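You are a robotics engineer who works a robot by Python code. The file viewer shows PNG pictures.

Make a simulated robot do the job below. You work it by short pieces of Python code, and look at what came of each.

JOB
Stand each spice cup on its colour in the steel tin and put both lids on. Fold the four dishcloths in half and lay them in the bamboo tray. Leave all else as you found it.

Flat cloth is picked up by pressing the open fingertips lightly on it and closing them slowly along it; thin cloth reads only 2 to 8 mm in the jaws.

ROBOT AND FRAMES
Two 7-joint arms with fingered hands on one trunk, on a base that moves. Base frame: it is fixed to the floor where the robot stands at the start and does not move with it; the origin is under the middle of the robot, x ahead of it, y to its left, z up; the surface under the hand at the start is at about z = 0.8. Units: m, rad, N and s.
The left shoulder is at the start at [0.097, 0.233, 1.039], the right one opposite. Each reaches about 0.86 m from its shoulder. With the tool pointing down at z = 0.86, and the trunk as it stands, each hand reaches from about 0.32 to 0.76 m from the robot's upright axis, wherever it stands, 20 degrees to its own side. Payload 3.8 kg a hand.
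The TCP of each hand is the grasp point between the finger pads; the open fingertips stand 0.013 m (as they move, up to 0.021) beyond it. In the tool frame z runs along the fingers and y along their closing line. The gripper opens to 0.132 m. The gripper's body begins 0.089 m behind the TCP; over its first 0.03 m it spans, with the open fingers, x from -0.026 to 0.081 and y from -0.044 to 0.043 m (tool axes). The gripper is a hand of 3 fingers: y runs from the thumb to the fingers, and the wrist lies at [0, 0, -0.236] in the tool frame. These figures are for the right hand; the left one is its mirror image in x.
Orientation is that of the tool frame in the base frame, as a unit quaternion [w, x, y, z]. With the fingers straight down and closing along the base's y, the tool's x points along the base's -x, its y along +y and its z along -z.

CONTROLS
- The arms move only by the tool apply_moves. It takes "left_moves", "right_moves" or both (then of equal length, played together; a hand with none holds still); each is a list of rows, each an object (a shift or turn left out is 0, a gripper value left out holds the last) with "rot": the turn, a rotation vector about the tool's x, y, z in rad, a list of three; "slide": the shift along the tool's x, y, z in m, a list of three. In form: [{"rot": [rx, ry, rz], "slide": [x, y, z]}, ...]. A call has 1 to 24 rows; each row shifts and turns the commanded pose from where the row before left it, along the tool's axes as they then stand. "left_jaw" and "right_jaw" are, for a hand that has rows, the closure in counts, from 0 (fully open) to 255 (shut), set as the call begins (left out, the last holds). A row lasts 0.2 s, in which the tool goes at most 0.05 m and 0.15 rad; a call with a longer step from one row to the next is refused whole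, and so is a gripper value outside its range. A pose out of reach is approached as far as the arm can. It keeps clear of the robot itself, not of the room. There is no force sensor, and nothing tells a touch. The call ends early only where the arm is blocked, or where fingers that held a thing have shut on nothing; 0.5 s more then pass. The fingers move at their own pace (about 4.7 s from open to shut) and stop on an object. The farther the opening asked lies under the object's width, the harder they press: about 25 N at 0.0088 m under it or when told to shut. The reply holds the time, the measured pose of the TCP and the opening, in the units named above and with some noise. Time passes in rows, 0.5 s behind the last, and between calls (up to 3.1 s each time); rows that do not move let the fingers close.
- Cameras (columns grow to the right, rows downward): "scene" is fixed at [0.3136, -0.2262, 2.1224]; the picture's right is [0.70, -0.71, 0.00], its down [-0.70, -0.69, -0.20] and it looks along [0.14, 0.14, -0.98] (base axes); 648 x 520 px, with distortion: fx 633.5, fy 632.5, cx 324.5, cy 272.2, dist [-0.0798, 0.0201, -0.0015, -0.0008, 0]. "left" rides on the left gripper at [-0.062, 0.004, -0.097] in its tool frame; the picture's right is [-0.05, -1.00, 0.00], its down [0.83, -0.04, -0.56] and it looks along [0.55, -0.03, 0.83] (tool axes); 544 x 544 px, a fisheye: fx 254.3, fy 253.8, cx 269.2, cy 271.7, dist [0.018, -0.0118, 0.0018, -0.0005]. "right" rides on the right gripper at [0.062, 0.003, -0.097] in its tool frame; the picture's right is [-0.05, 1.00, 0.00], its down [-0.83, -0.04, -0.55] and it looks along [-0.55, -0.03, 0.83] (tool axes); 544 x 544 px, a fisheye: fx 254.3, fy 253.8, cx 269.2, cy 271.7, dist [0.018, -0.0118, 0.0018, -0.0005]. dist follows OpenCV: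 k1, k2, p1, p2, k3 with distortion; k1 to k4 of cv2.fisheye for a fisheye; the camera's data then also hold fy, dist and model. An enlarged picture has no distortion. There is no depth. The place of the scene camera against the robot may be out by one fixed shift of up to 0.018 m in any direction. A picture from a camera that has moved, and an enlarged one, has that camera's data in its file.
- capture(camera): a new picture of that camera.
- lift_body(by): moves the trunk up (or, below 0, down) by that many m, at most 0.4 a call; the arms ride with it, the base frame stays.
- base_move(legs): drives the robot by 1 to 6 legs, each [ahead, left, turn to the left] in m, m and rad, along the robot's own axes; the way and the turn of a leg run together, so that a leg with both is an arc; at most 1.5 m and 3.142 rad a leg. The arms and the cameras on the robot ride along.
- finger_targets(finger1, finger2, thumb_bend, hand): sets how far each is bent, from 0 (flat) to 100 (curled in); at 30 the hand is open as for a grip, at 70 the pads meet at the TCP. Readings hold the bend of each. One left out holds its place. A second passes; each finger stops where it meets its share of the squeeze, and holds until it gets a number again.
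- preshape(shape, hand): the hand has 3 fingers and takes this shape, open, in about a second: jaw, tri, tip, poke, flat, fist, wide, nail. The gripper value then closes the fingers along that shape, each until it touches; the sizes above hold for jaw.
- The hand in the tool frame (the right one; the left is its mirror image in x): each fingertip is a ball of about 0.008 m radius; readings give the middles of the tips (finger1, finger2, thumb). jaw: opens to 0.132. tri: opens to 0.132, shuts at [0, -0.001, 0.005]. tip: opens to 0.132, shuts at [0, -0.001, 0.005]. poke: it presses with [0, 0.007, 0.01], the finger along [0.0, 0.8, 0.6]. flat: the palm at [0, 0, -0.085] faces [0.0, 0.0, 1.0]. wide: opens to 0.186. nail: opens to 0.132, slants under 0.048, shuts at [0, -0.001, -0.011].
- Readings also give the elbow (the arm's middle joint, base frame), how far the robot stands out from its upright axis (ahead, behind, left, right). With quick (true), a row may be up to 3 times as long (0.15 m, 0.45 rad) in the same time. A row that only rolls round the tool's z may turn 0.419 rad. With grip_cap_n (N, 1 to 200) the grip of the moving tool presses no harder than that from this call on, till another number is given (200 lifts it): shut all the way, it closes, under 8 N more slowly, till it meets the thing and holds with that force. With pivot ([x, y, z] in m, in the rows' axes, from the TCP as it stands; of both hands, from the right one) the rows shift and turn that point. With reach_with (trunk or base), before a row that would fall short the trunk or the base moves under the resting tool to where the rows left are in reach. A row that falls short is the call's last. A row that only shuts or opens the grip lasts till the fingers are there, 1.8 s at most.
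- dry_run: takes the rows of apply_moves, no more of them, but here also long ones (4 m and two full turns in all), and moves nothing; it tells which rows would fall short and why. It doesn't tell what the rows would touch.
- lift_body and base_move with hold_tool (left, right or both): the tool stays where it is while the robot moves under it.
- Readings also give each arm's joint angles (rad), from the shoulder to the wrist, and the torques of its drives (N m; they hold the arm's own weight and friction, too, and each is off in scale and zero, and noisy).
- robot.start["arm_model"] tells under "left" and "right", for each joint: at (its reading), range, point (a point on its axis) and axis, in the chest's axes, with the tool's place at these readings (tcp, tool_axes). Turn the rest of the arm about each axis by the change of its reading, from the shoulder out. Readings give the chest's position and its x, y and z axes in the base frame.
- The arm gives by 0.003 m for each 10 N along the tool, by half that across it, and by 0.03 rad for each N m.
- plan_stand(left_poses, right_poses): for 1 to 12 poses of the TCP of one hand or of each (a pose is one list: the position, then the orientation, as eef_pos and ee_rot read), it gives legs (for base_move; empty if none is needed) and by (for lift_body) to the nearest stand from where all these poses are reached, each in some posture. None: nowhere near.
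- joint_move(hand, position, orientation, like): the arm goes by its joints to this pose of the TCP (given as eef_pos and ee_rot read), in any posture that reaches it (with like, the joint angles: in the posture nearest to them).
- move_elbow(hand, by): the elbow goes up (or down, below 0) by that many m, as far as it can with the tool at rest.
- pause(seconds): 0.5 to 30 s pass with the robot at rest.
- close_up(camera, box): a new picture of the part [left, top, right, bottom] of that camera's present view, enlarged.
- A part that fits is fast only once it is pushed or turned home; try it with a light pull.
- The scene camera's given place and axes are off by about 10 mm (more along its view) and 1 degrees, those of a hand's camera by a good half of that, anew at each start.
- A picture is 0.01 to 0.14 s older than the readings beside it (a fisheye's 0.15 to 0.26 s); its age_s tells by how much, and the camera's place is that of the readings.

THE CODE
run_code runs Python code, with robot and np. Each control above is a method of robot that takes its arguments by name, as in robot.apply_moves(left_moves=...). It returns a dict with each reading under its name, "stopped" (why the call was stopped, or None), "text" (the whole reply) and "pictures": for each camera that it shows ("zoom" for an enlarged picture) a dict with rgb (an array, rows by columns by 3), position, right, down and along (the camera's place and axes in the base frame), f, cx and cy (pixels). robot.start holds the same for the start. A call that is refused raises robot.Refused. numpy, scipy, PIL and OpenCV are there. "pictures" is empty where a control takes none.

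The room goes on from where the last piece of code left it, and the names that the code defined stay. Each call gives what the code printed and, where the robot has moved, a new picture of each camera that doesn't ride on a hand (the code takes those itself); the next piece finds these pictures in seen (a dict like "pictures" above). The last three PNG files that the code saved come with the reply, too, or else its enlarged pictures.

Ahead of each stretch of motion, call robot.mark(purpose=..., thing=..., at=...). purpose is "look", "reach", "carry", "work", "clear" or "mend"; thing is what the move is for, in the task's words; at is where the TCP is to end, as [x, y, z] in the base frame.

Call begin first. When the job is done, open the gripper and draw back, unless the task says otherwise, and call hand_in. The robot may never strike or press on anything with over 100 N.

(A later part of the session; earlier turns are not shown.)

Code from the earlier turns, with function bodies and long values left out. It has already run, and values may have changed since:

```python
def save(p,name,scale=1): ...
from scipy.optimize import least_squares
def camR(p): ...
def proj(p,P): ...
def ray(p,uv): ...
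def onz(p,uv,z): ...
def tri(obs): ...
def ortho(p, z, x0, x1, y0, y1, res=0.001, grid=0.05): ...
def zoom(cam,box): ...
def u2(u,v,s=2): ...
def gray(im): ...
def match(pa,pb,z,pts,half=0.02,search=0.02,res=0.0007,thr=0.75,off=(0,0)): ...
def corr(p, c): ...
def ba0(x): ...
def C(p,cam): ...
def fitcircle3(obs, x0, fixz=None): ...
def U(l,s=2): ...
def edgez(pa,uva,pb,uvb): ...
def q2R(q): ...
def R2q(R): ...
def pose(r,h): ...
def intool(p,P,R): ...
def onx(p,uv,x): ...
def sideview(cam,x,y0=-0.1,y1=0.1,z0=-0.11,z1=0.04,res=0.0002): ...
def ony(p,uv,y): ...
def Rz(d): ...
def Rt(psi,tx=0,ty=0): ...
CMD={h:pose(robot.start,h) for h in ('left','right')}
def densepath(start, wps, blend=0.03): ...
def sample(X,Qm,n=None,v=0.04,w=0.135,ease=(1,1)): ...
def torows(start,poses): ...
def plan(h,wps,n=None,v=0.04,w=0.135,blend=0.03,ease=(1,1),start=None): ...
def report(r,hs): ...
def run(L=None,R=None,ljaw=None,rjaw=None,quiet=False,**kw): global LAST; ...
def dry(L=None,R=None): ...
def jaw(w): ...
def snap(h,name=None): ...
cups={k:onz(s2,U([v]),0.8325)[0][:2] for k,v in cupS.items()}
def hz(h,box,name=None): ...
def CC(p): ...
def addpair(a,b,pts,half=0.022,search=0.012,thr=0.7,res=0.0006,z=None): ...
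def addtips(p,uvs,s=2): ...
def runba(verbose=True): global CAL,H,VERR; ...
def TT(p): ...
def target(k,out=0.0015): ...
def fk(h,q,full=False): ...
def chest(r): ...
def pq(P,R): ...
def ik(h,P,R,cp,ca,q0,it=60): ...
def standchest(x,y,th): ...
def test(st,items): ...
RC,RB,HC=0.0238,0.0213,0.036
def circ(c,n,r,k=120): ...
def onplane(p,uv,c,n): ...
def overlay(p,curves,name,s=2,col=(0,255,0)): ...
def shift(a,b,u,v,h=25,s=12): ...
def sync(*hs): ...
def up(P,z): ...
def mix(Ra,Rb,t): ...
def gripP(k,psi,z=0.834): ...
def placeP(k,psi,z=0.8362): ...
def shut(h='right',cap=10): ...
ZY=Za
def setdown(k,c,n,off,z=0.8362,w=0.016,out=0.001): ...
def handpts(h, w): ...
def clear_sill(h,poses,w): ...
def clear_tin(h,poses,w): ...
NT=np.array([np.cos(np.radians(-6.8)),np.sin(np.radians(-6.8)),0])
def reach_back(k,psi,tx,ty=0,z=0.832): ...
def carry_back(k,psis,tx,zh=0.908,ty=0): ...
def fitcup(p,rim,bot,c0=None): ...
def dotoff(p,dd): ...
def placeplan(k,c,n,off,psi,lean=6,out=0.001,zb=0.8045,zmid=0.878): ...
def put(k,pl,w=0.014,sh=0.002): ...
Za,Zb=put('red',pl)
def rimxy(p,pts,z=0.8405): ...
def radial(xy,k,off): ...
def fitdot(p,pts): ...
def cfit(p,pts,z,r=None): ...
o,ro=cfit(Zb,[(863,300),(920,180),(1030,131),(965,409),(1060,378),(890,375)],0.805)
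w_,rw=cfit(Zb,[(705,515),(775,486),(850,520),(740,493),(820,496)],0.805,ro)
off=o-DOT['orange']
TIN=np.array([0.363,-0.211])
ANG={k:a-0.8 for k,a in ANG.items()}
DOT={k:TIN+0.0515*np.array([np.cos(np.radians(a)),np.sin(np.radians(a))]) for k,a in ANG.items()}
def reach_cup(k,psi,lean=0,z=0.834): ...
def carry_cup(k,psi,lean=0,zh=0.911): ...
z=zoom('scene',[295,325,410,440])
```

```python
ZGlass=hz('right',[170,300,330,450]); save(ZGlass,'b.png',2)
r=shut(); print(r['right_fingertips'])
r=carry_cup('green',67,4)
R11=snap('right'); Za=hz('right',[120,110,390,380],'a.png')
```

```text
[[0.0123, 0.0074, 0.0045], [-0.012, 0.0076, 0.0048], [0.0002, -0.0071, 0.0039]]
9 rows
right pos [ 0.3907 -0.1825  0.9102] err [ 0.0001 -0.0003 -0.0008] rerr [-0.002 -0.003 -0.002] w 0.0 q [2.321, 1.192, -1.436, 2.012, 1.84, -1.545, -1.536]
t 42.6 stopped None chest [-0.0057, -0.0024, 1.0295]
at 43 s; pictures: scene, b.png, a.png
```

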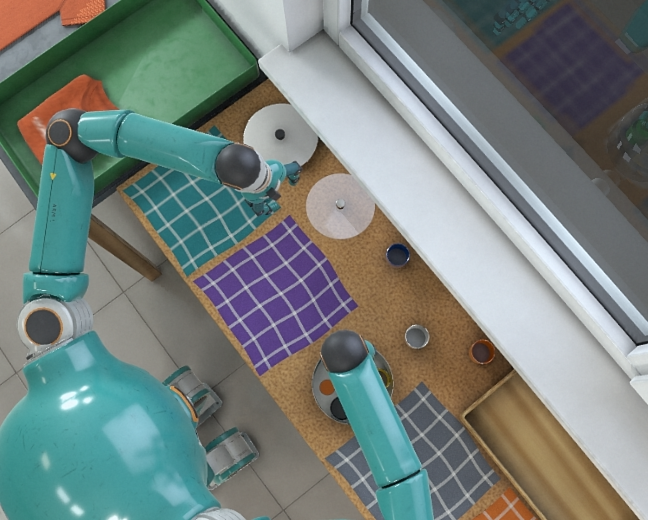

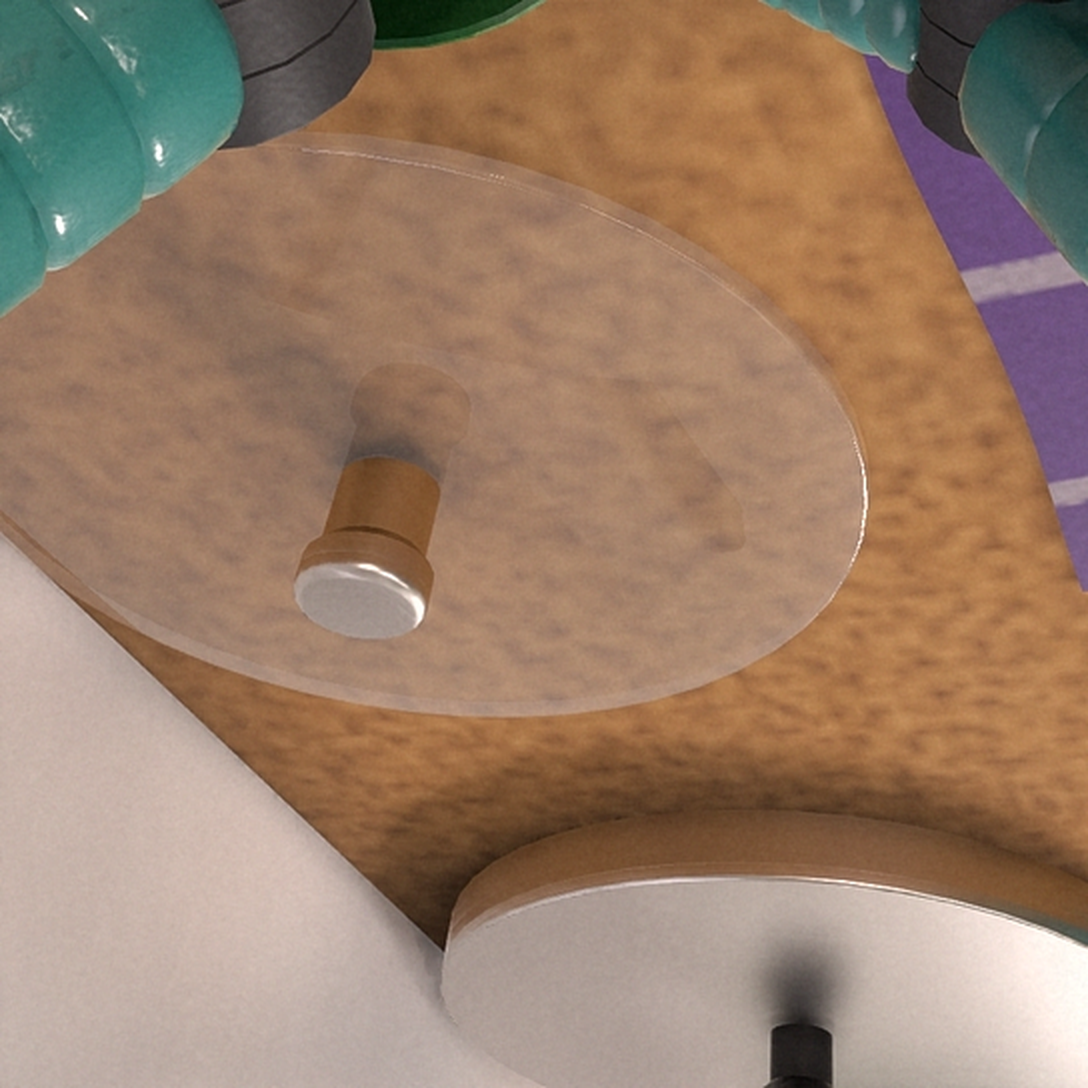

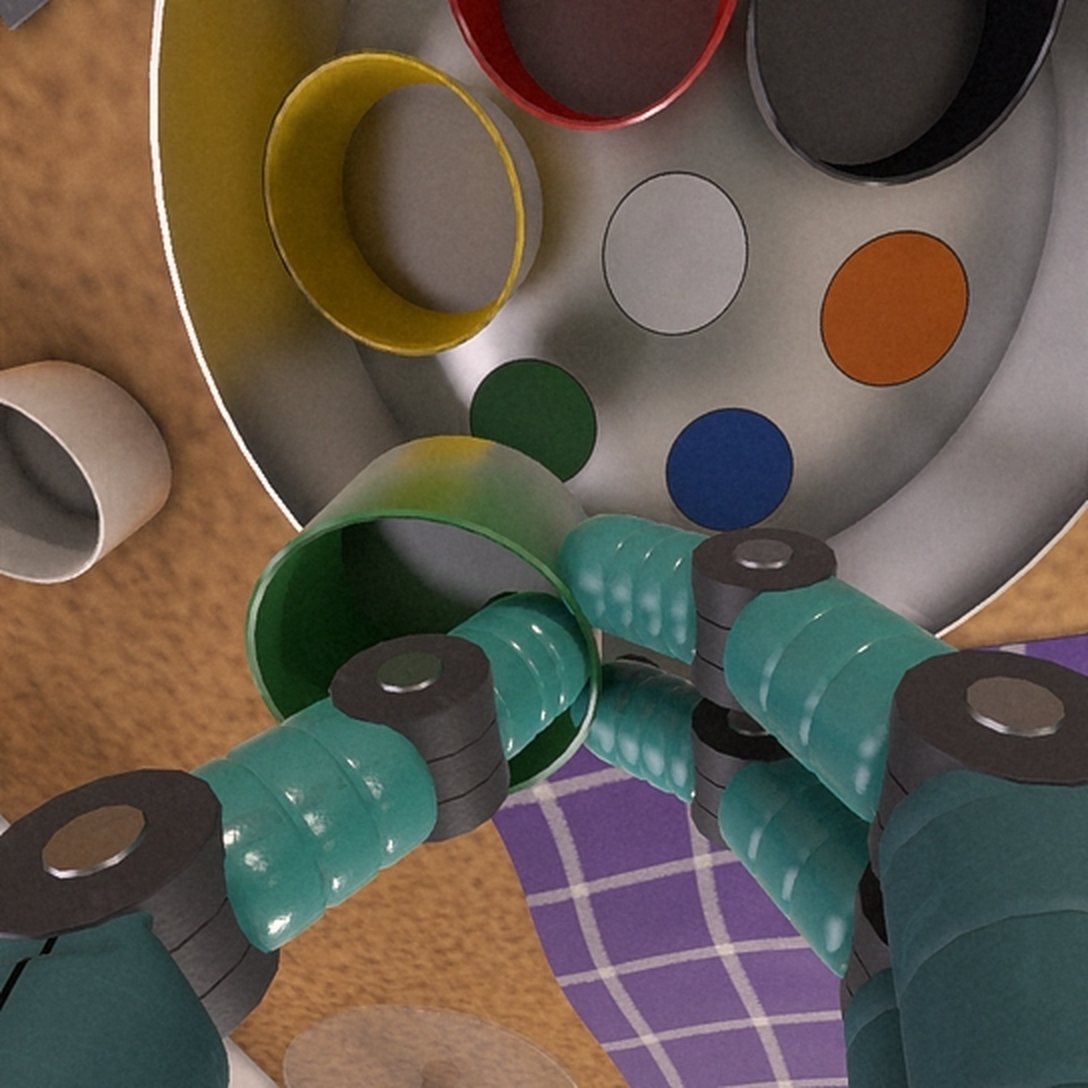

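```python
c,n=fitcup(Za,U([(246,635),(272,563),(330,520),(395,508),(485,525),(558,573),(602,675),(580,745),(512,793),(278,718)]),U([(460,435),(400,447),(520,451),(565,487)]))
off=dotoff(Za,{'green':(533,422),'white':(675,253),'blue':(729,469),'orange':(895,308)})
xy,rr=cfit(Za,[(262,190),(300,80),(370,51),(470,100),(524,235),(490,325),(415,355),(310,305)],0.8405); print('yellow',radial(xy,'yellow',off),rr)
def placeplan(k,c,n,off,psi,lean=4,out=0.001,zb=0.8045,hh=0.7,dt=0):
    sync('right'); P0,Ra=CMD['right']
    nt=Ra.T@n; bt=Ra.T@(c-n*HC-P0)
    Rp=Rt(psi,lean); nw=Rp@nt; s=np.hypot(nw[0],nw[1]); a=np.radians(ANG.get(k,0))
    Pp=np.r_[target(k,out)+off-nw[:2]*HC*hh+dt*np.array([-np.sin(a),np.cos(a)]),zb+RB*s]-Rp@bt
    print('cup lean',np.round(np.degrees(s),1),'Pp',np.round(Pp,4),'shift',np.round(Pp-P0,4))
    Ph=up(Pp,max(P0[2]-0.008,0.902))
    pl=plan('right',[(Ph,Rp),(Pp,Rp)],v=0.018,w=0.1,blend=0.006)
    print('tin',clear_tin('right',pl,0.0),clear_tin('right',[(Pp,Rp)],0.014))
    return pl
pl=placeplan('green',c,n,off,67,lean=4,out=0.0015)
Za,Zb=put('green',pl,sh=0.0)
```

```text
rim [ 0.4078 -0.191   0.9147] in tool [ 0.0011 -0.0193 -0.0031] tilt in tool [ 0.3 -0.8] res 0.00024
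{'green': array([-0.001 , -0.0015]), 'white': array([-0.0004, -0.0008]), 'blue': array([-0.    , -0.0013]), 'orange': array([ 0.0003, -0.0009])}
yellow [-0.1  1.4] 0.023580804643773875
cup lean 3.2 Pp [ 0.3941 -0.1834  0.8372] shift [ 0.0034 -0.0009 -0.073 ]
tin [32 24 20 11  5  1] [0]
6 rows
right pos [ 0.3937 -0.1832  0.8374] err [-0.0004  0.0002  0.0002] rerr [0.003 0.007 0.006] w 0.0 q [2.197, 1.164, -1.511, 2.049, 1.7, -1.415, -1.511]
t 44.0 stopped None chest [-0.0058, -0.0025, 1.0306]
2 rows
right pos [ 0.3937 -0.183   0.8379] err [-0.0004  0.0004  0.0007] rerr [0.004 0.006 0.006] w 0.0139 q [2.199, 1.166, -1.51, 2.049, 1.7, -1.415, -1.511]
t 45.4 stopped None chest [-0.0059, -0.0024, 1.0306]
at 45 s; pictures: scene, a.png, b.png
```

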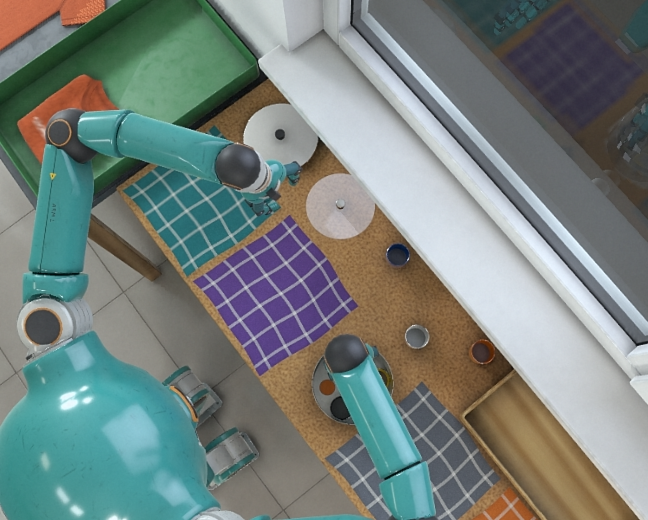

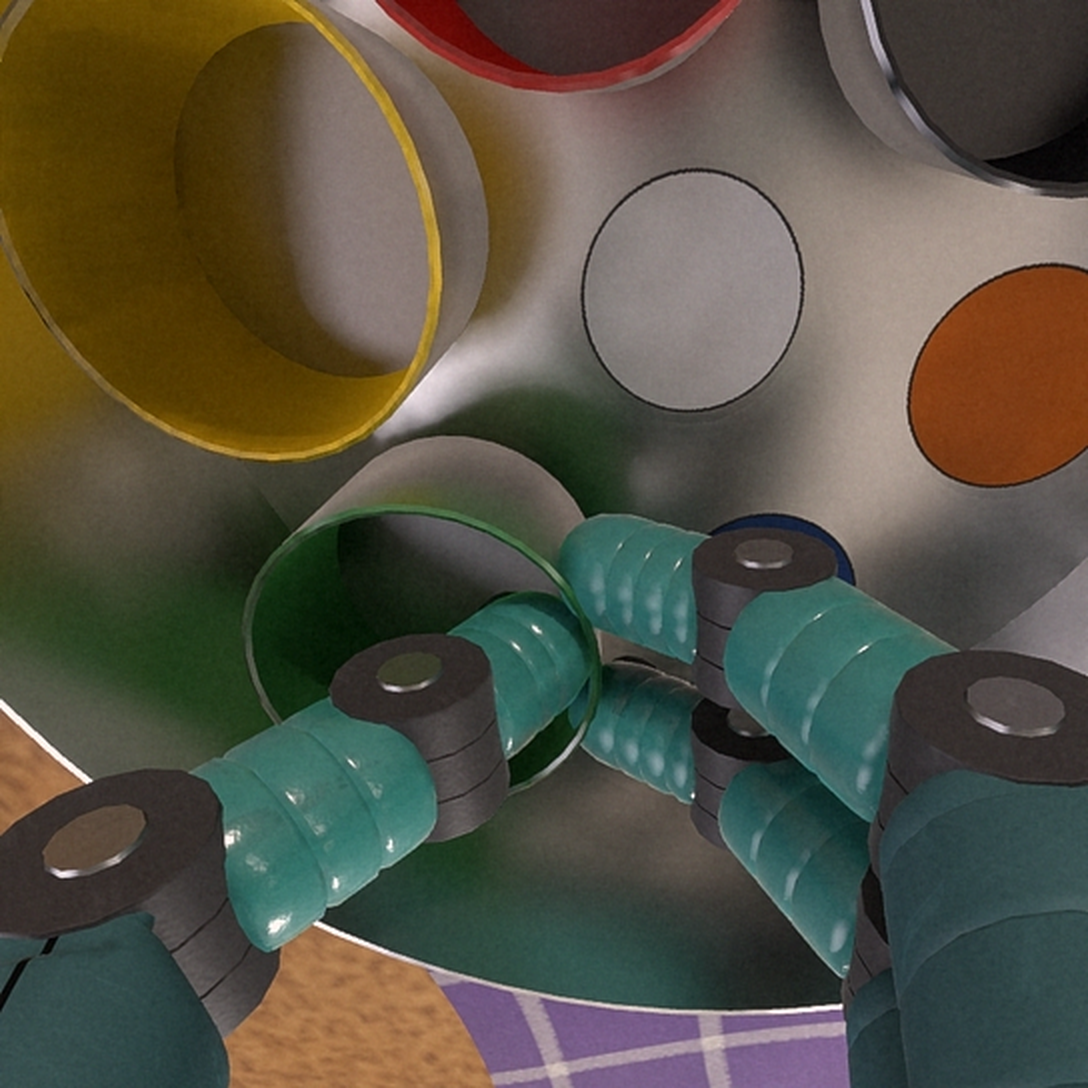

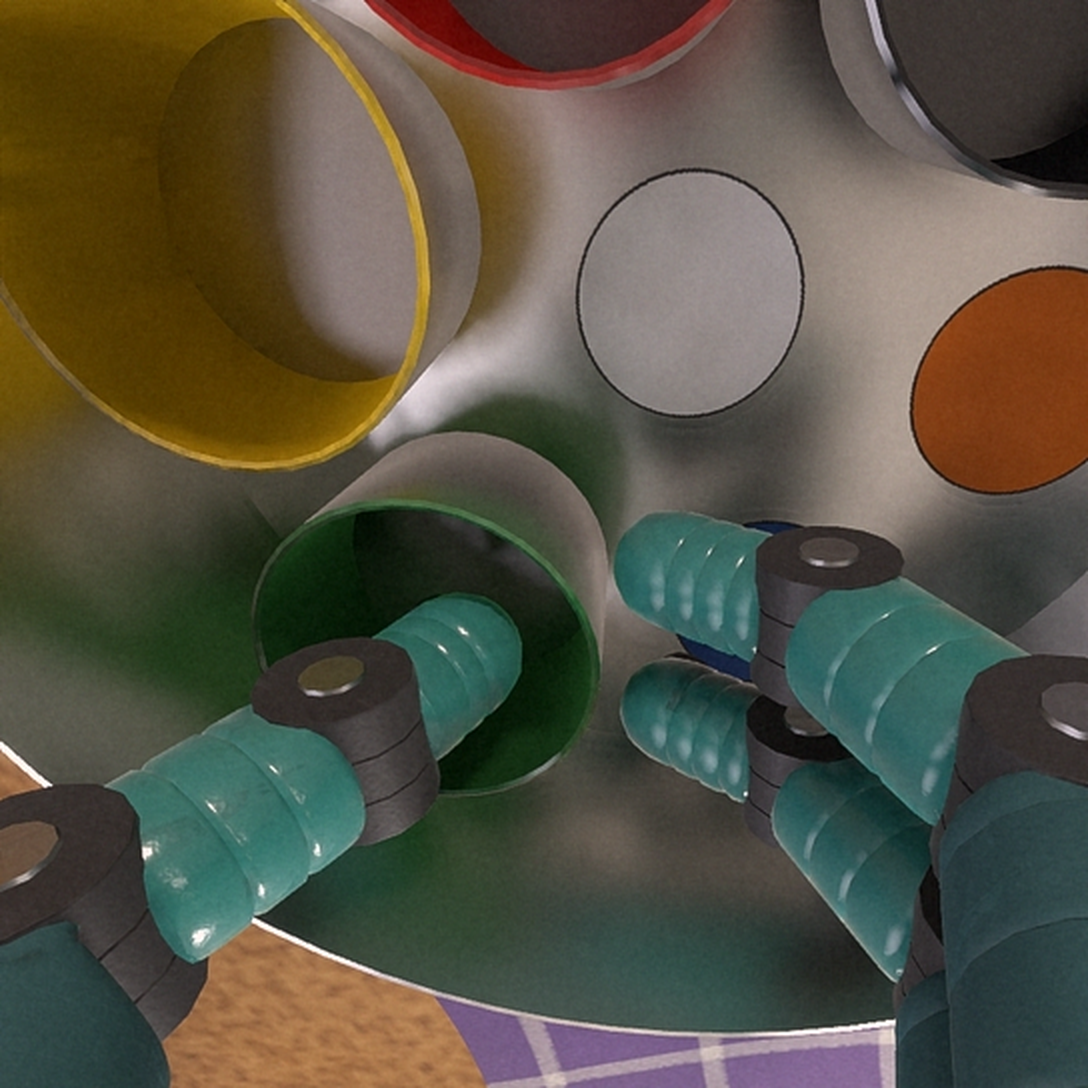

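```python
w_,_=cfit(Zb,[(576,300),(695,169),(805,290),(685,417)],0.805); off=w_-DOT['white']
xy,rr=cfit(Zb,[(251,615),(280,548),(335,510),(400,498),(490,520),(562,578),(601,675),(570,755),(470,796)],0.8405); print('green',radial(xy,'green',off),rr,off)
pl=reach_back('blue',83,20)
robot.mark(purpose='reach',thing='blue spice cup',at=pl[-1][0].tolist())
r=run(R=pl)
R12=snap('right'); Za=hz('right',[120,110,390,380],'a.png')
```

```text
green [1.4 1.3] 0.024155496628357212 [-0.00024681 -0.00158987]
sill [172 165 146 123 100  77  53  28  15  18  21  20] tin [  9  19  25  31  42  62  80  93 111 112 115 116]
12 rows
right pos [ 0.5992 -0.0925  0.8314] err [-0.0003 -0.0012 -0.0006] rerr [ 0.001  0.    -0.004] w 0.0139 q [2.194, 0.674, -1.529, 1.299, 1.45, -1.295, -1.986]
t 48.1 stopped None chest [-0.0059, -0.0024, 1.0309]
at 48 s; pictures: scene, a.png
```

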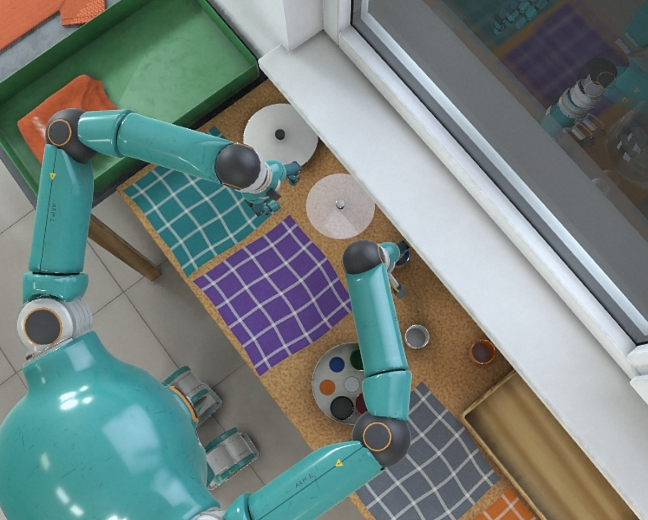

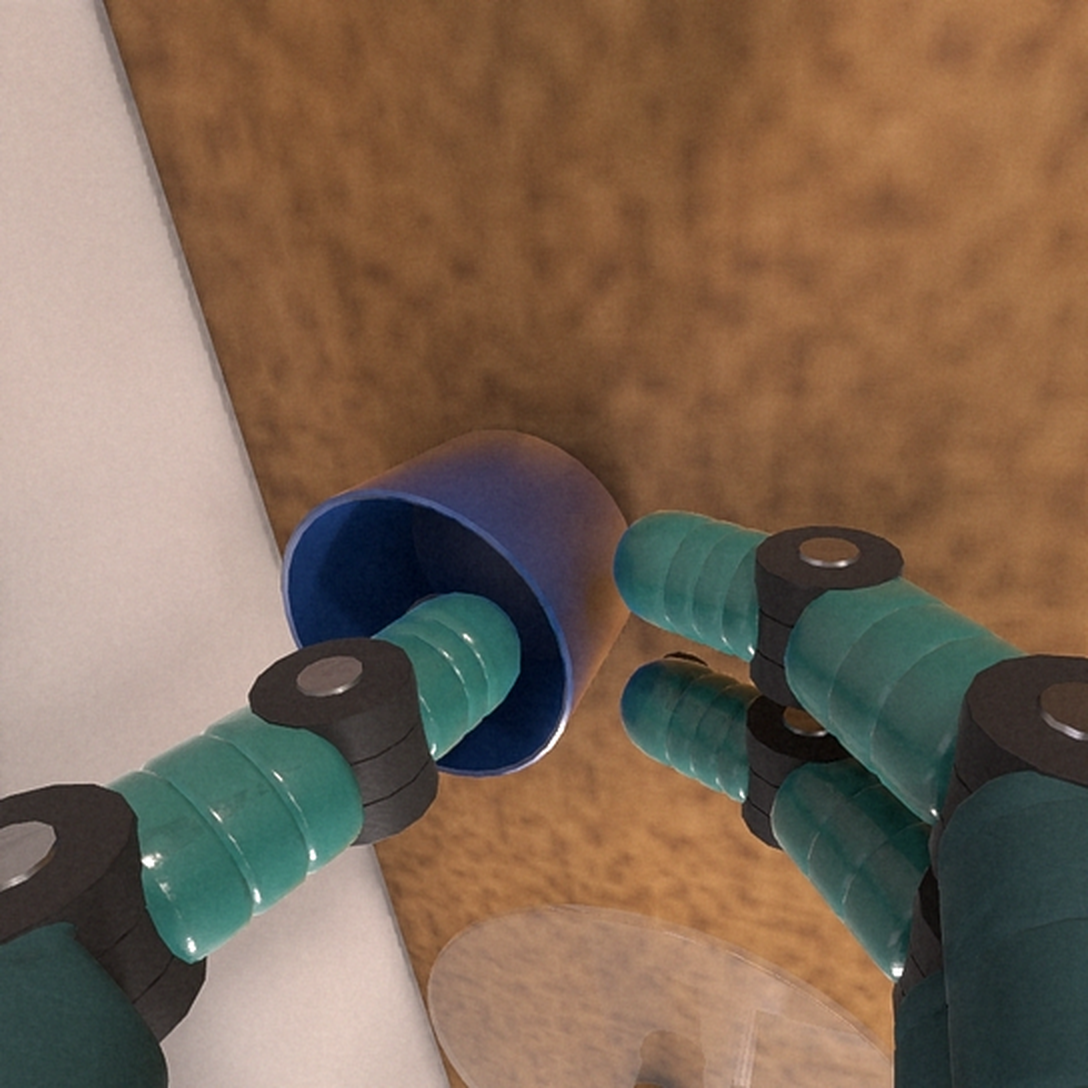

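```python
def carry_back(k,psi0,psi1,lean=4,zh=0.911,tx0=20,ty0=0,fl=None):
    sync('right'); P0,Ra=CMD['right']; Rp=Rt(psi1,lean); Pp=placeP(k,psi1)+Rt(psi1)[:,1]*0.01*np.radians(lean)
    A=P0-Ra[:,2]*0.024; B=P0+[0,0,0.066]-NT*0.07; E=up(Pp,zh+0.01)
    f=lambda t: Rt(psi0+(psi1-psi0)*t,tx0+(lean-tx0)*min(1,t*2),ty0*(1-min(1,t*2)))
    wps=[(A,Ra),(B,f(0.05))]+[(up(B*(1-t)+E*t,zh+0.01),f(0.05+0.95*t)) for t in (0.25,0.5,0.75,1.0)]+[(up(Pp,zh),Rp)]
    pl=plan('right',wps,v=0.036,w=0.145,blend=0.02)
    print('sill',clear_sill('right',pl,0.0),'tin',clear_tin('right',pl+[(Pp,Rp)],0.0))
    return pl,Pp
r=shut(); print(r['right_fingertips'])
pl,Pp=carry_back('blue',83,127)
robot.mark(purpose='carry',thing='blue spice cup',at=Pp.tolist())
r=run(R=pl)
R13=snap('right'); Za=hz('right',[120,110,390,380],'a.png'); print(r['right_fingertips'])
```

```text
[[0.0119, 0.0076, 0.0048], [-0.0121, 0.0084, 0.0043], [0.0003, -0.0075, 0.0034]]
sill [ 20  22  37  62  83 105 130 160 190 206 206] tin [113 101  89  81  73  58  41  38  43  46  38   3]
11 rows
right pos [ 0.3532 -0.1718  0.9109] err [ 0.0005  0.0002 -0.0001] rerr [ 0.001 -0.006  0.002] w 0.0 q [2.253, 1.251, -1.319, 2.15, 1.869, -1.52, -2.498]
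t 51.9 stopped None chest [-0.0057, -0.0024, 1.0293]
[[0.0119, 0.0076, 0.0048], [-0.0115, 0.0074, 0.0051], [0.0001, -0.0065, 0.0028]]
at 52 s; pictures: scene, a.png
```

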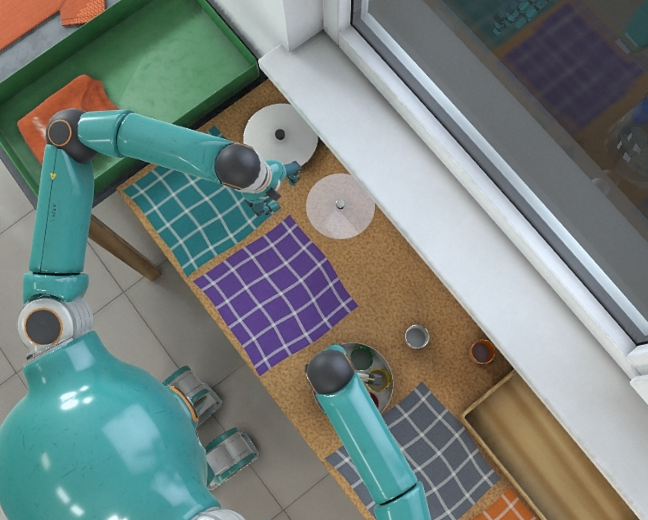

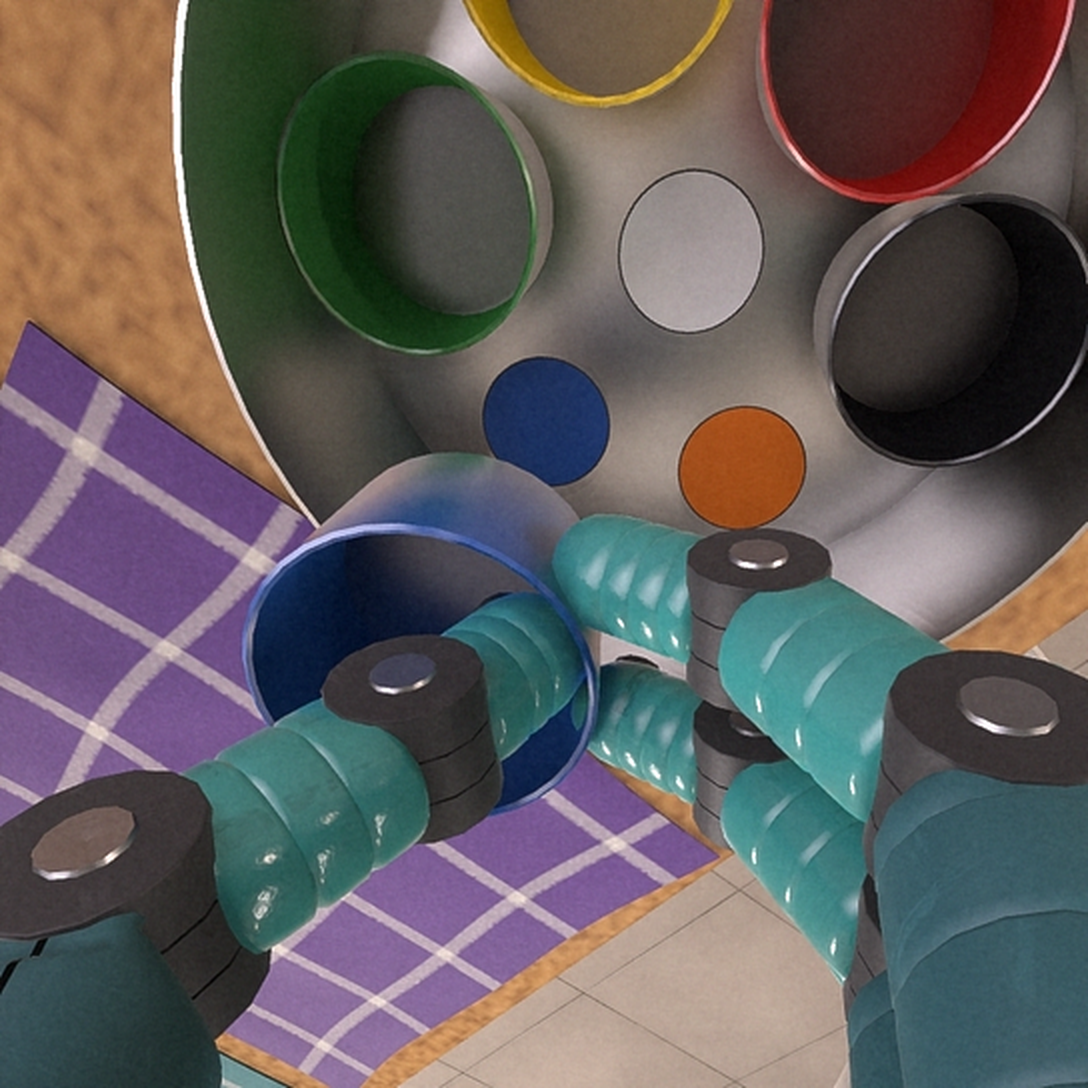

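```python
c,n=fitcup(Za,U([(241,648),(267,578),(325,536),(390,522),(480,538),(553,587),(599,690),(575,762),(500,813),(268,725)]),U([(455,453),(395,465),(515,467),(560,499)]))
off=dotoff(Za,{'blue':(546,421),'white':(691,251),'orange':(742,467)})
for k,pts_ in {'green':[(277,190),(312,85),(385,53),(480,95),(538,230),(505,322),(430,355),(325,305)],'black':[(828,365),(870,255),(970,194),(1050,212),(1060,400),(940,467),(865,440)]}.items():
    xy,rr=cfit(Za,pts_,0.8405); print(k,radial(xy,k,off),rr)
pl=placeplan('blue',c,n,off,127,lean=4,out=0.0018,zb=0.8035,hh=0.9)
Za,Zb=put('blue',pl,sh=0.0)
```

```text
rim [ 0.368  -0.1603  0.9169] in tool [-0.0002 -0.0192 -0.0046] tilt in tool [ 2.1 -0.7] res 0.00033
{'blue': array([-0.0011, -0.0025]), 'white': array([-0.0013, -0.002 ]), 'orange': array([-0.0007, -0.002 ])}
green [0.7 2.2] 0.023524306600358348
black [ 0.2 -0.6] 0.023789139408856578
cup lean 3.9 Pp [ 0.3541 -0.1721  0.8349] shift [ 0.0009 -0.0003 -0.076 ]
tin [33 25 21 12  5  2] [1]
6 rows
right pos [ 0.3539 -0.1725  0.8351] err [-0.0002 -0.0004  0.0002] rerr [-0.004  0.003  0.002] w 0.0 q [2.112, 1.218, -1.403, 2.201, 1.688, -1.405, -2.457]
t 53.5 stopped None chest [-0.0062, -0.0025, 1.031]
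2 rows
right pos [ 0.354  -0.1726  0.8348] err [-0.0001 -0.0005 -0.0001] rerr [-0.004  0.003  0.002] w 0.0146 q [2.112, 1.218, -1.403, 2.201, 1.686, -1.405, -2.457]
t 54.9 stopped None chest [-0.0061, -0.0025, 1.031]
at 55 s; pictures: scene, a.png, b.png
```

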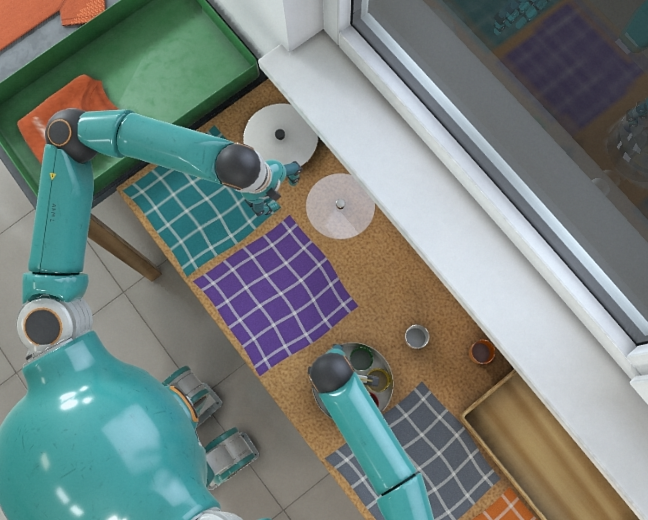

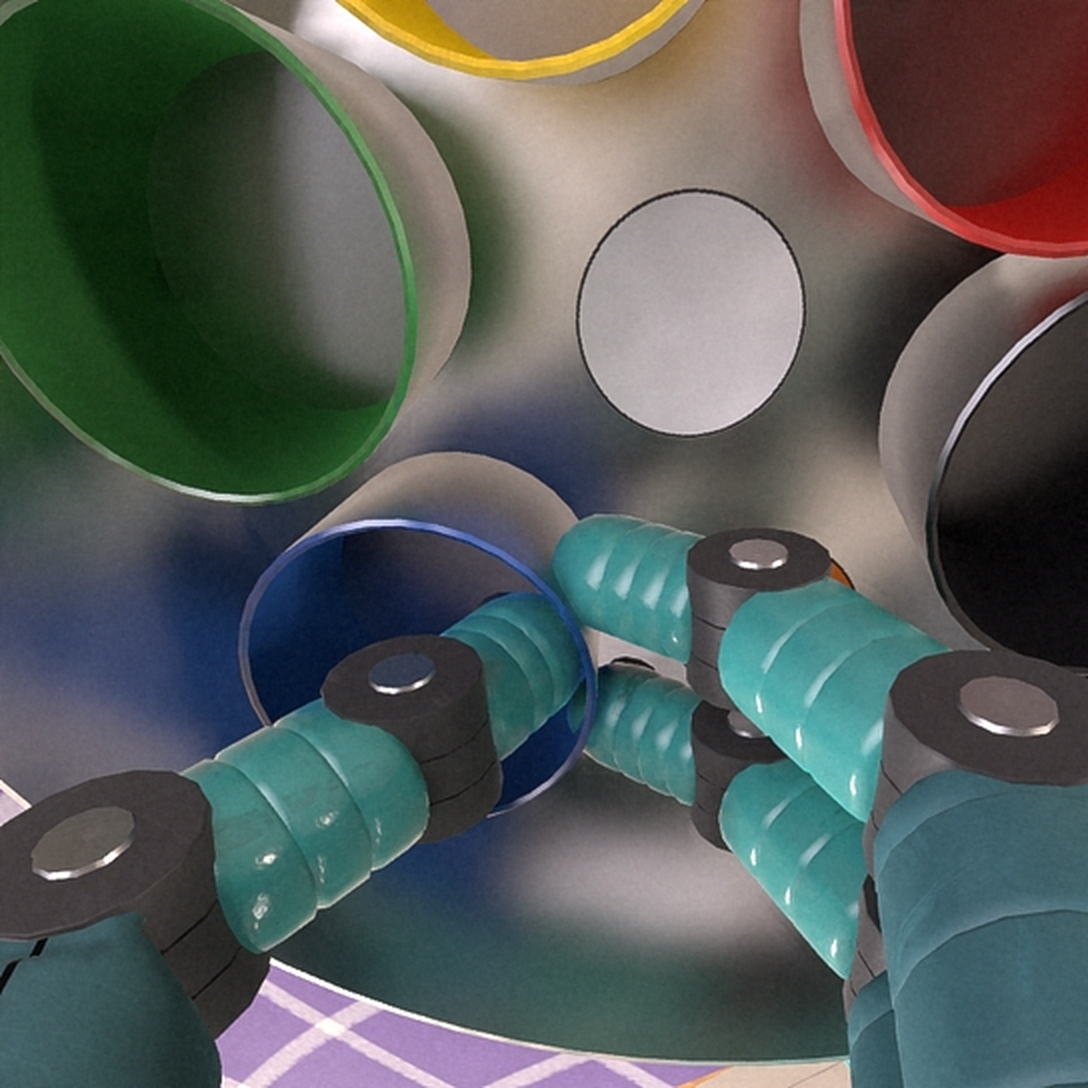

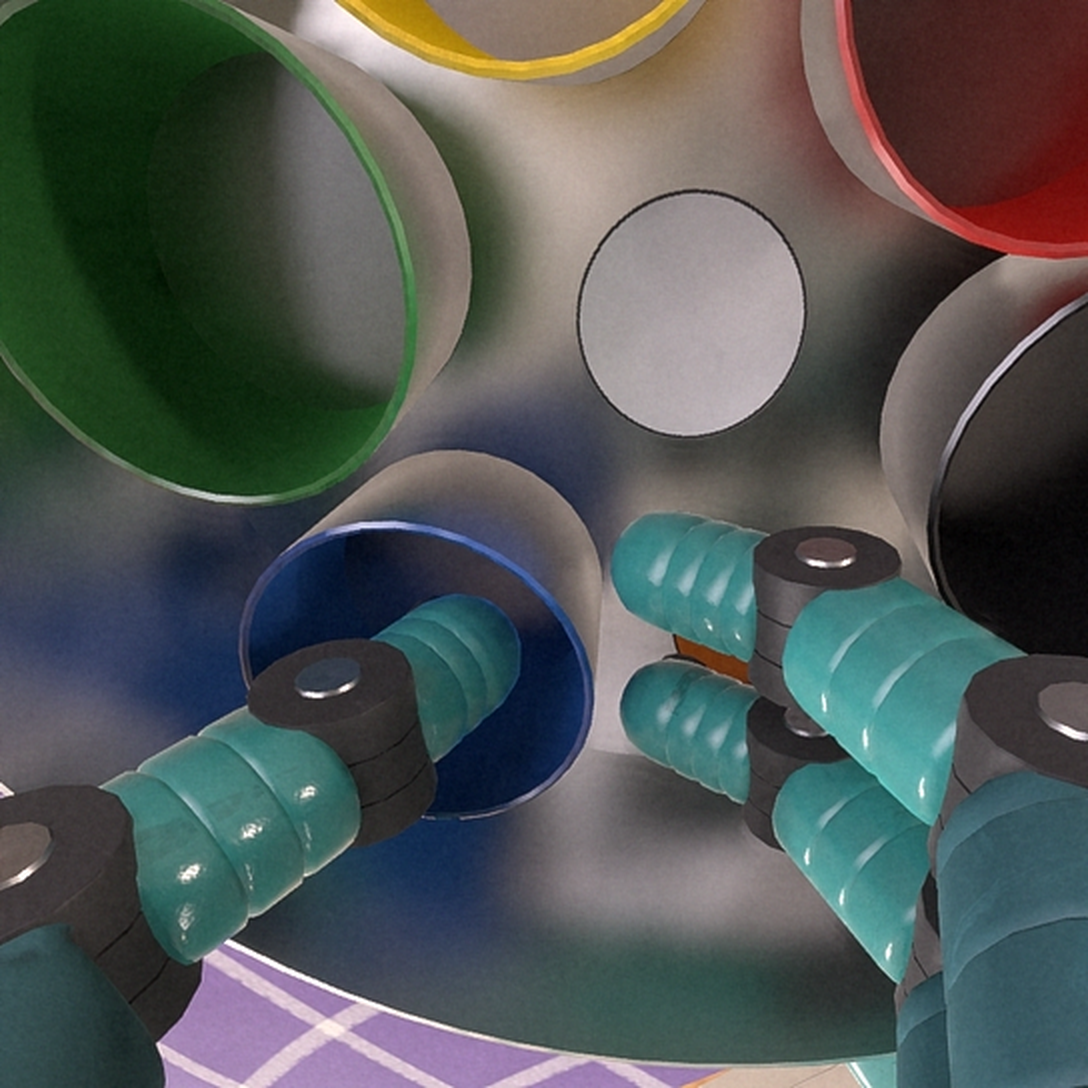

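```python
w_,_=cfit(Zb,[(577,320),(695,189),(806,310),(685,437)],0.805); off=w_-DOT['white']
xy,rr=cfit(Zb,[(239,645),(265,578),(322,535),(385,521),(480,540),(552,592),(595,700),(565,775),(460,821)],0.8405); print('blue',radial(xy,'blue',off),rr,off)
print('orange from near view',cfit(ZY,[(275,975),(300,933),(385,914),(480,940),(527,1000),(500,1045),(420,1067),(330,1042)],0.8385),cups['orange'])
pl=reach_back('orange',83,23)
r=dry(R=pl)
if 'every row' in r['text'] and clear_sill('right',pl,0.016).min()>10:
    robot.mark(purpose='reach',thing='orange spice cup',at=pl[-1][0].tolist())
    r=run(R=pl)
    R14=snap('right','b.png'); Za=hz('right',[120,110,390,380],'a.png')
```

```text
blue [1.8 0.4] 0.024396758255898595 [-0.00075582 -0.00219369]
orange from near view (array([ 0.59112295, -0.3546988 ]), np.float64(0.023258441826522425)) [ 0.5948 -0.354 ]
sill [201 202 193 171 146 121  98  75  50  25  15  17  21  21] tin [  9  25  47  49  32  22  29  45  60  73  93  95  98 100]
every row is in reach
right fingertips at the last pose, as now bent (base frame): [[0.56, -0.362, 0.821], [0.563, -0.339, 0.821], [0.589, -0.354, 0.834]]
14 rows
right pos [ 0.5727 -0.352   0.8314] err [-0.0008 -0.0006 -0.0006] rerr [-0.     0.005 -0.004] w 0.0146 q [2.007, 1.295, -1.454, 1.574, 1.442, -1.164, -2.339]
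t 58.1 stopped None chest [-0.006, -0.0026, 1.0306]
at 58 s; pictures: scene, b.png, a.png
```

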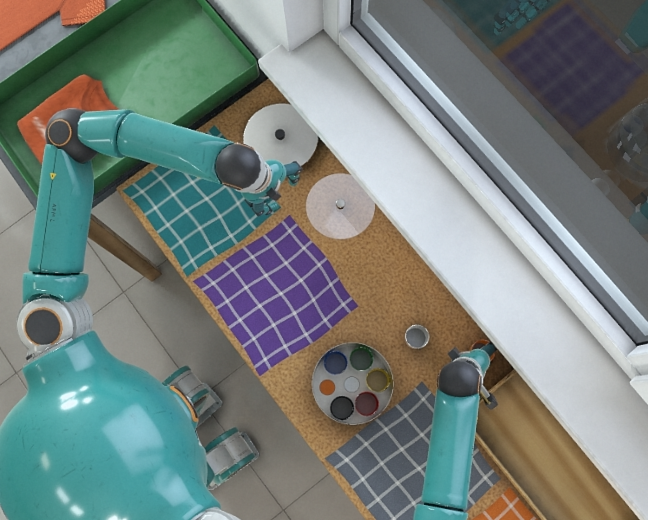

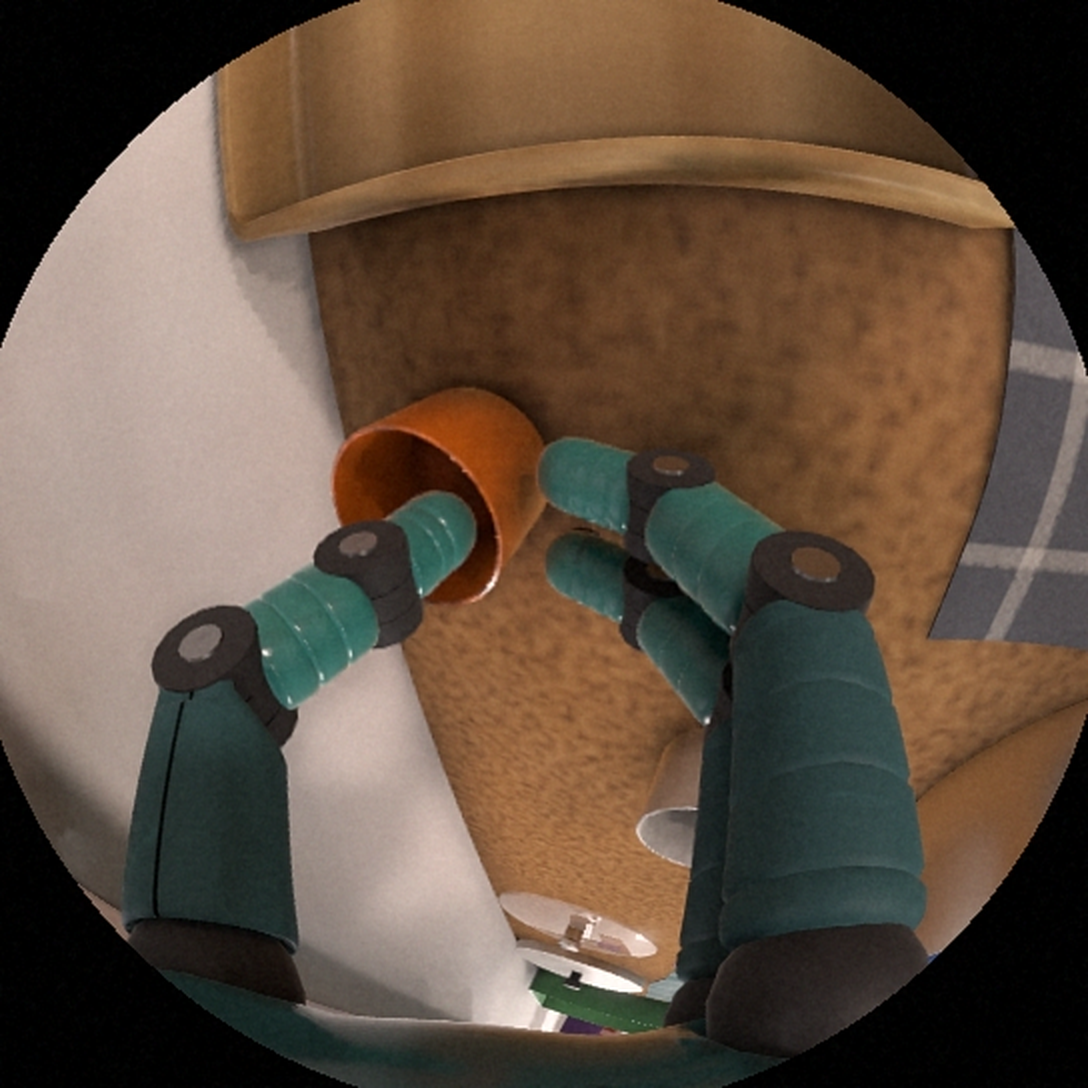

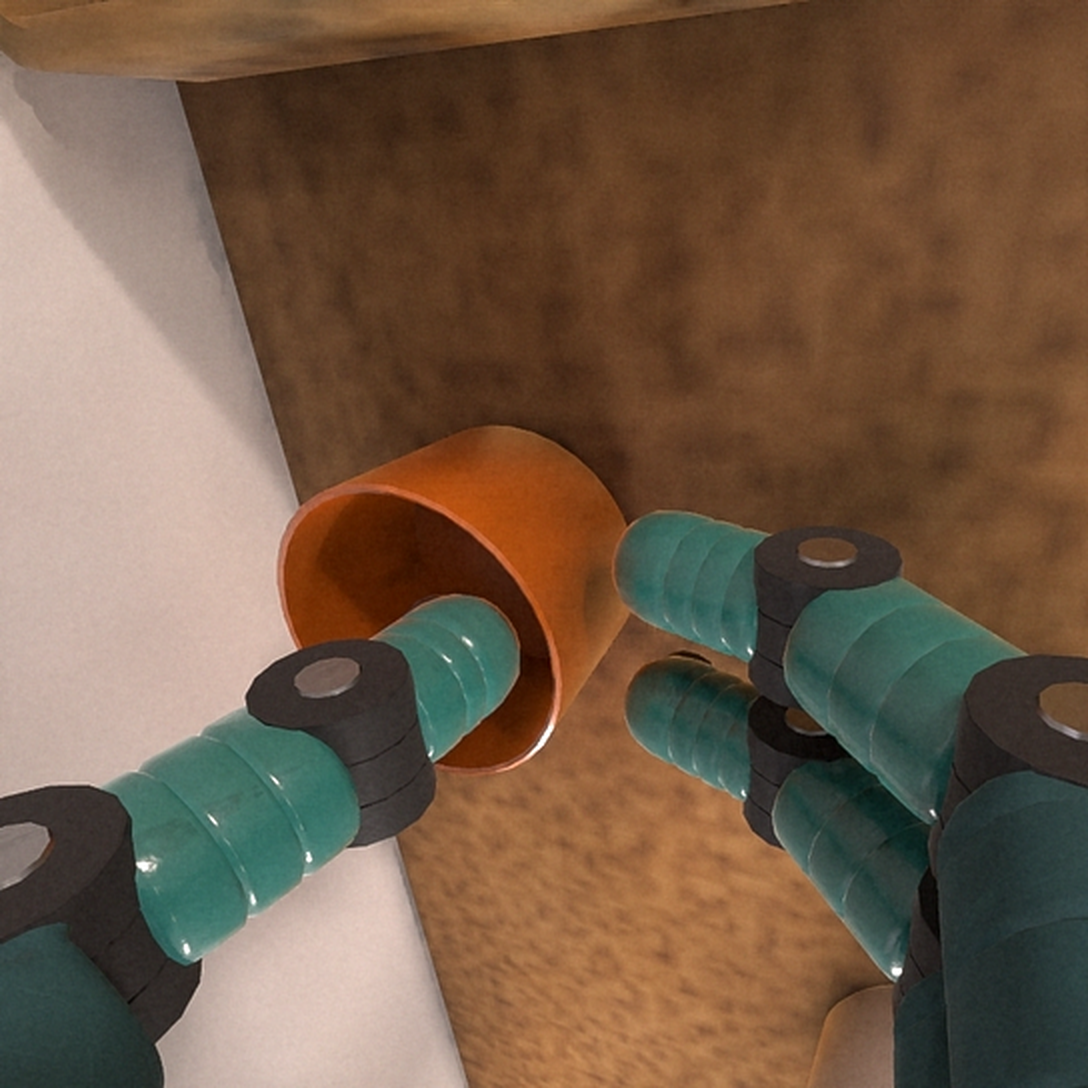

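```python
def carry_back(k,psi0,psi1,lean=4,zh=0.911,tx0=20,w=0.145):
    sync('right'); P0,Ra=CMD['right']; Rp=Rt(psi1,lean); Pp=placeP(k,psi1)+Rt(psi1)[:,1]*0.01*np.radians(lean)
    A=P0-Ra[:,2]*0.024; B=P0+[0,0,0.066]-NT*0.07; E=up(Pp,zh+0.01)
    f=lambda t: Rt(psi0+(psi1-psi0)*t,tx0+(lean-tx0)*min(1,t*2))
    wps=[(A,Ra),(B,f(0.04))]+[(up(B*(1-t)+E*t,zh+0.01),f(0.04+0.96*t)) for t in (0.2,0.4,0.6,0.8,1.0)]+[(up(Pp,zh),Rp)]
    pl=plan('right',wps,v=0.036,w=w,blend=0.02)
    print('sill',clear_sill('right',pl,0.0),'tin',clear_tin('right',pl+[(Pp,Rp)],0.0))
    return pl,Pp
r=shut(); print(r['right_fingertips'])
pl,Pp=carry_back('orange',83,-127.7,lean=7,tx0=23,w=0.19)
r=dry(R=pl); print(len(pl))
if 'every row' in r['text'] and len(pl)<=24:
    robot.mark(purpose='carry',thing='orange spice cup',at=Pp.tolist())
    r=run(R=pl,quick=True)
    R15=snap('right','b.png'); Za=hz('right',[120,110,390,380],'a.png'); print(r['right_fingertips'])
```

```text
[[0.0121, 0.0068, 0.0051], [-0.0122, 0.0065, 0.0047], [-0.0001, -0.0077, 0.003]]
sill [ 20  21  38  58  68  78  90 103 117 126 129 134 141 142 145 149 155 162 172 182 190 200 209 210] tin [96 81 66 61 60 62 61 57 50 44 39 37 38 38 38 41 45 52 60 68 70 61 55 47  3]
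every row is in reach
right fingertips at the last pose, as now bent (base frame): [[0.351, -0.187, 0.904], [0.336, -0.206, 0.905], [0.332, -0.188, 0.908]]
24
24 rows
right pos [ 0.3389 -0.1928  0.9105] err [-0.0001 -0.0003 -0.0005] rerr [ 0.002 -0.003 -0.002] w 0.0 q [2.403, 1.318, -1.562, 2.086, 2.059, -1.456, 1.775]
t 64.4 stopped None chest [-0.0059, -0.0026, 1.0303]
[[0.0121, 0.0059, 0.0045], [-0.0116, 0.0051, 0.005], [0.0006, -0.0066, 0.003]]
at 64 s; pictures: scene, b.png, a.png
```

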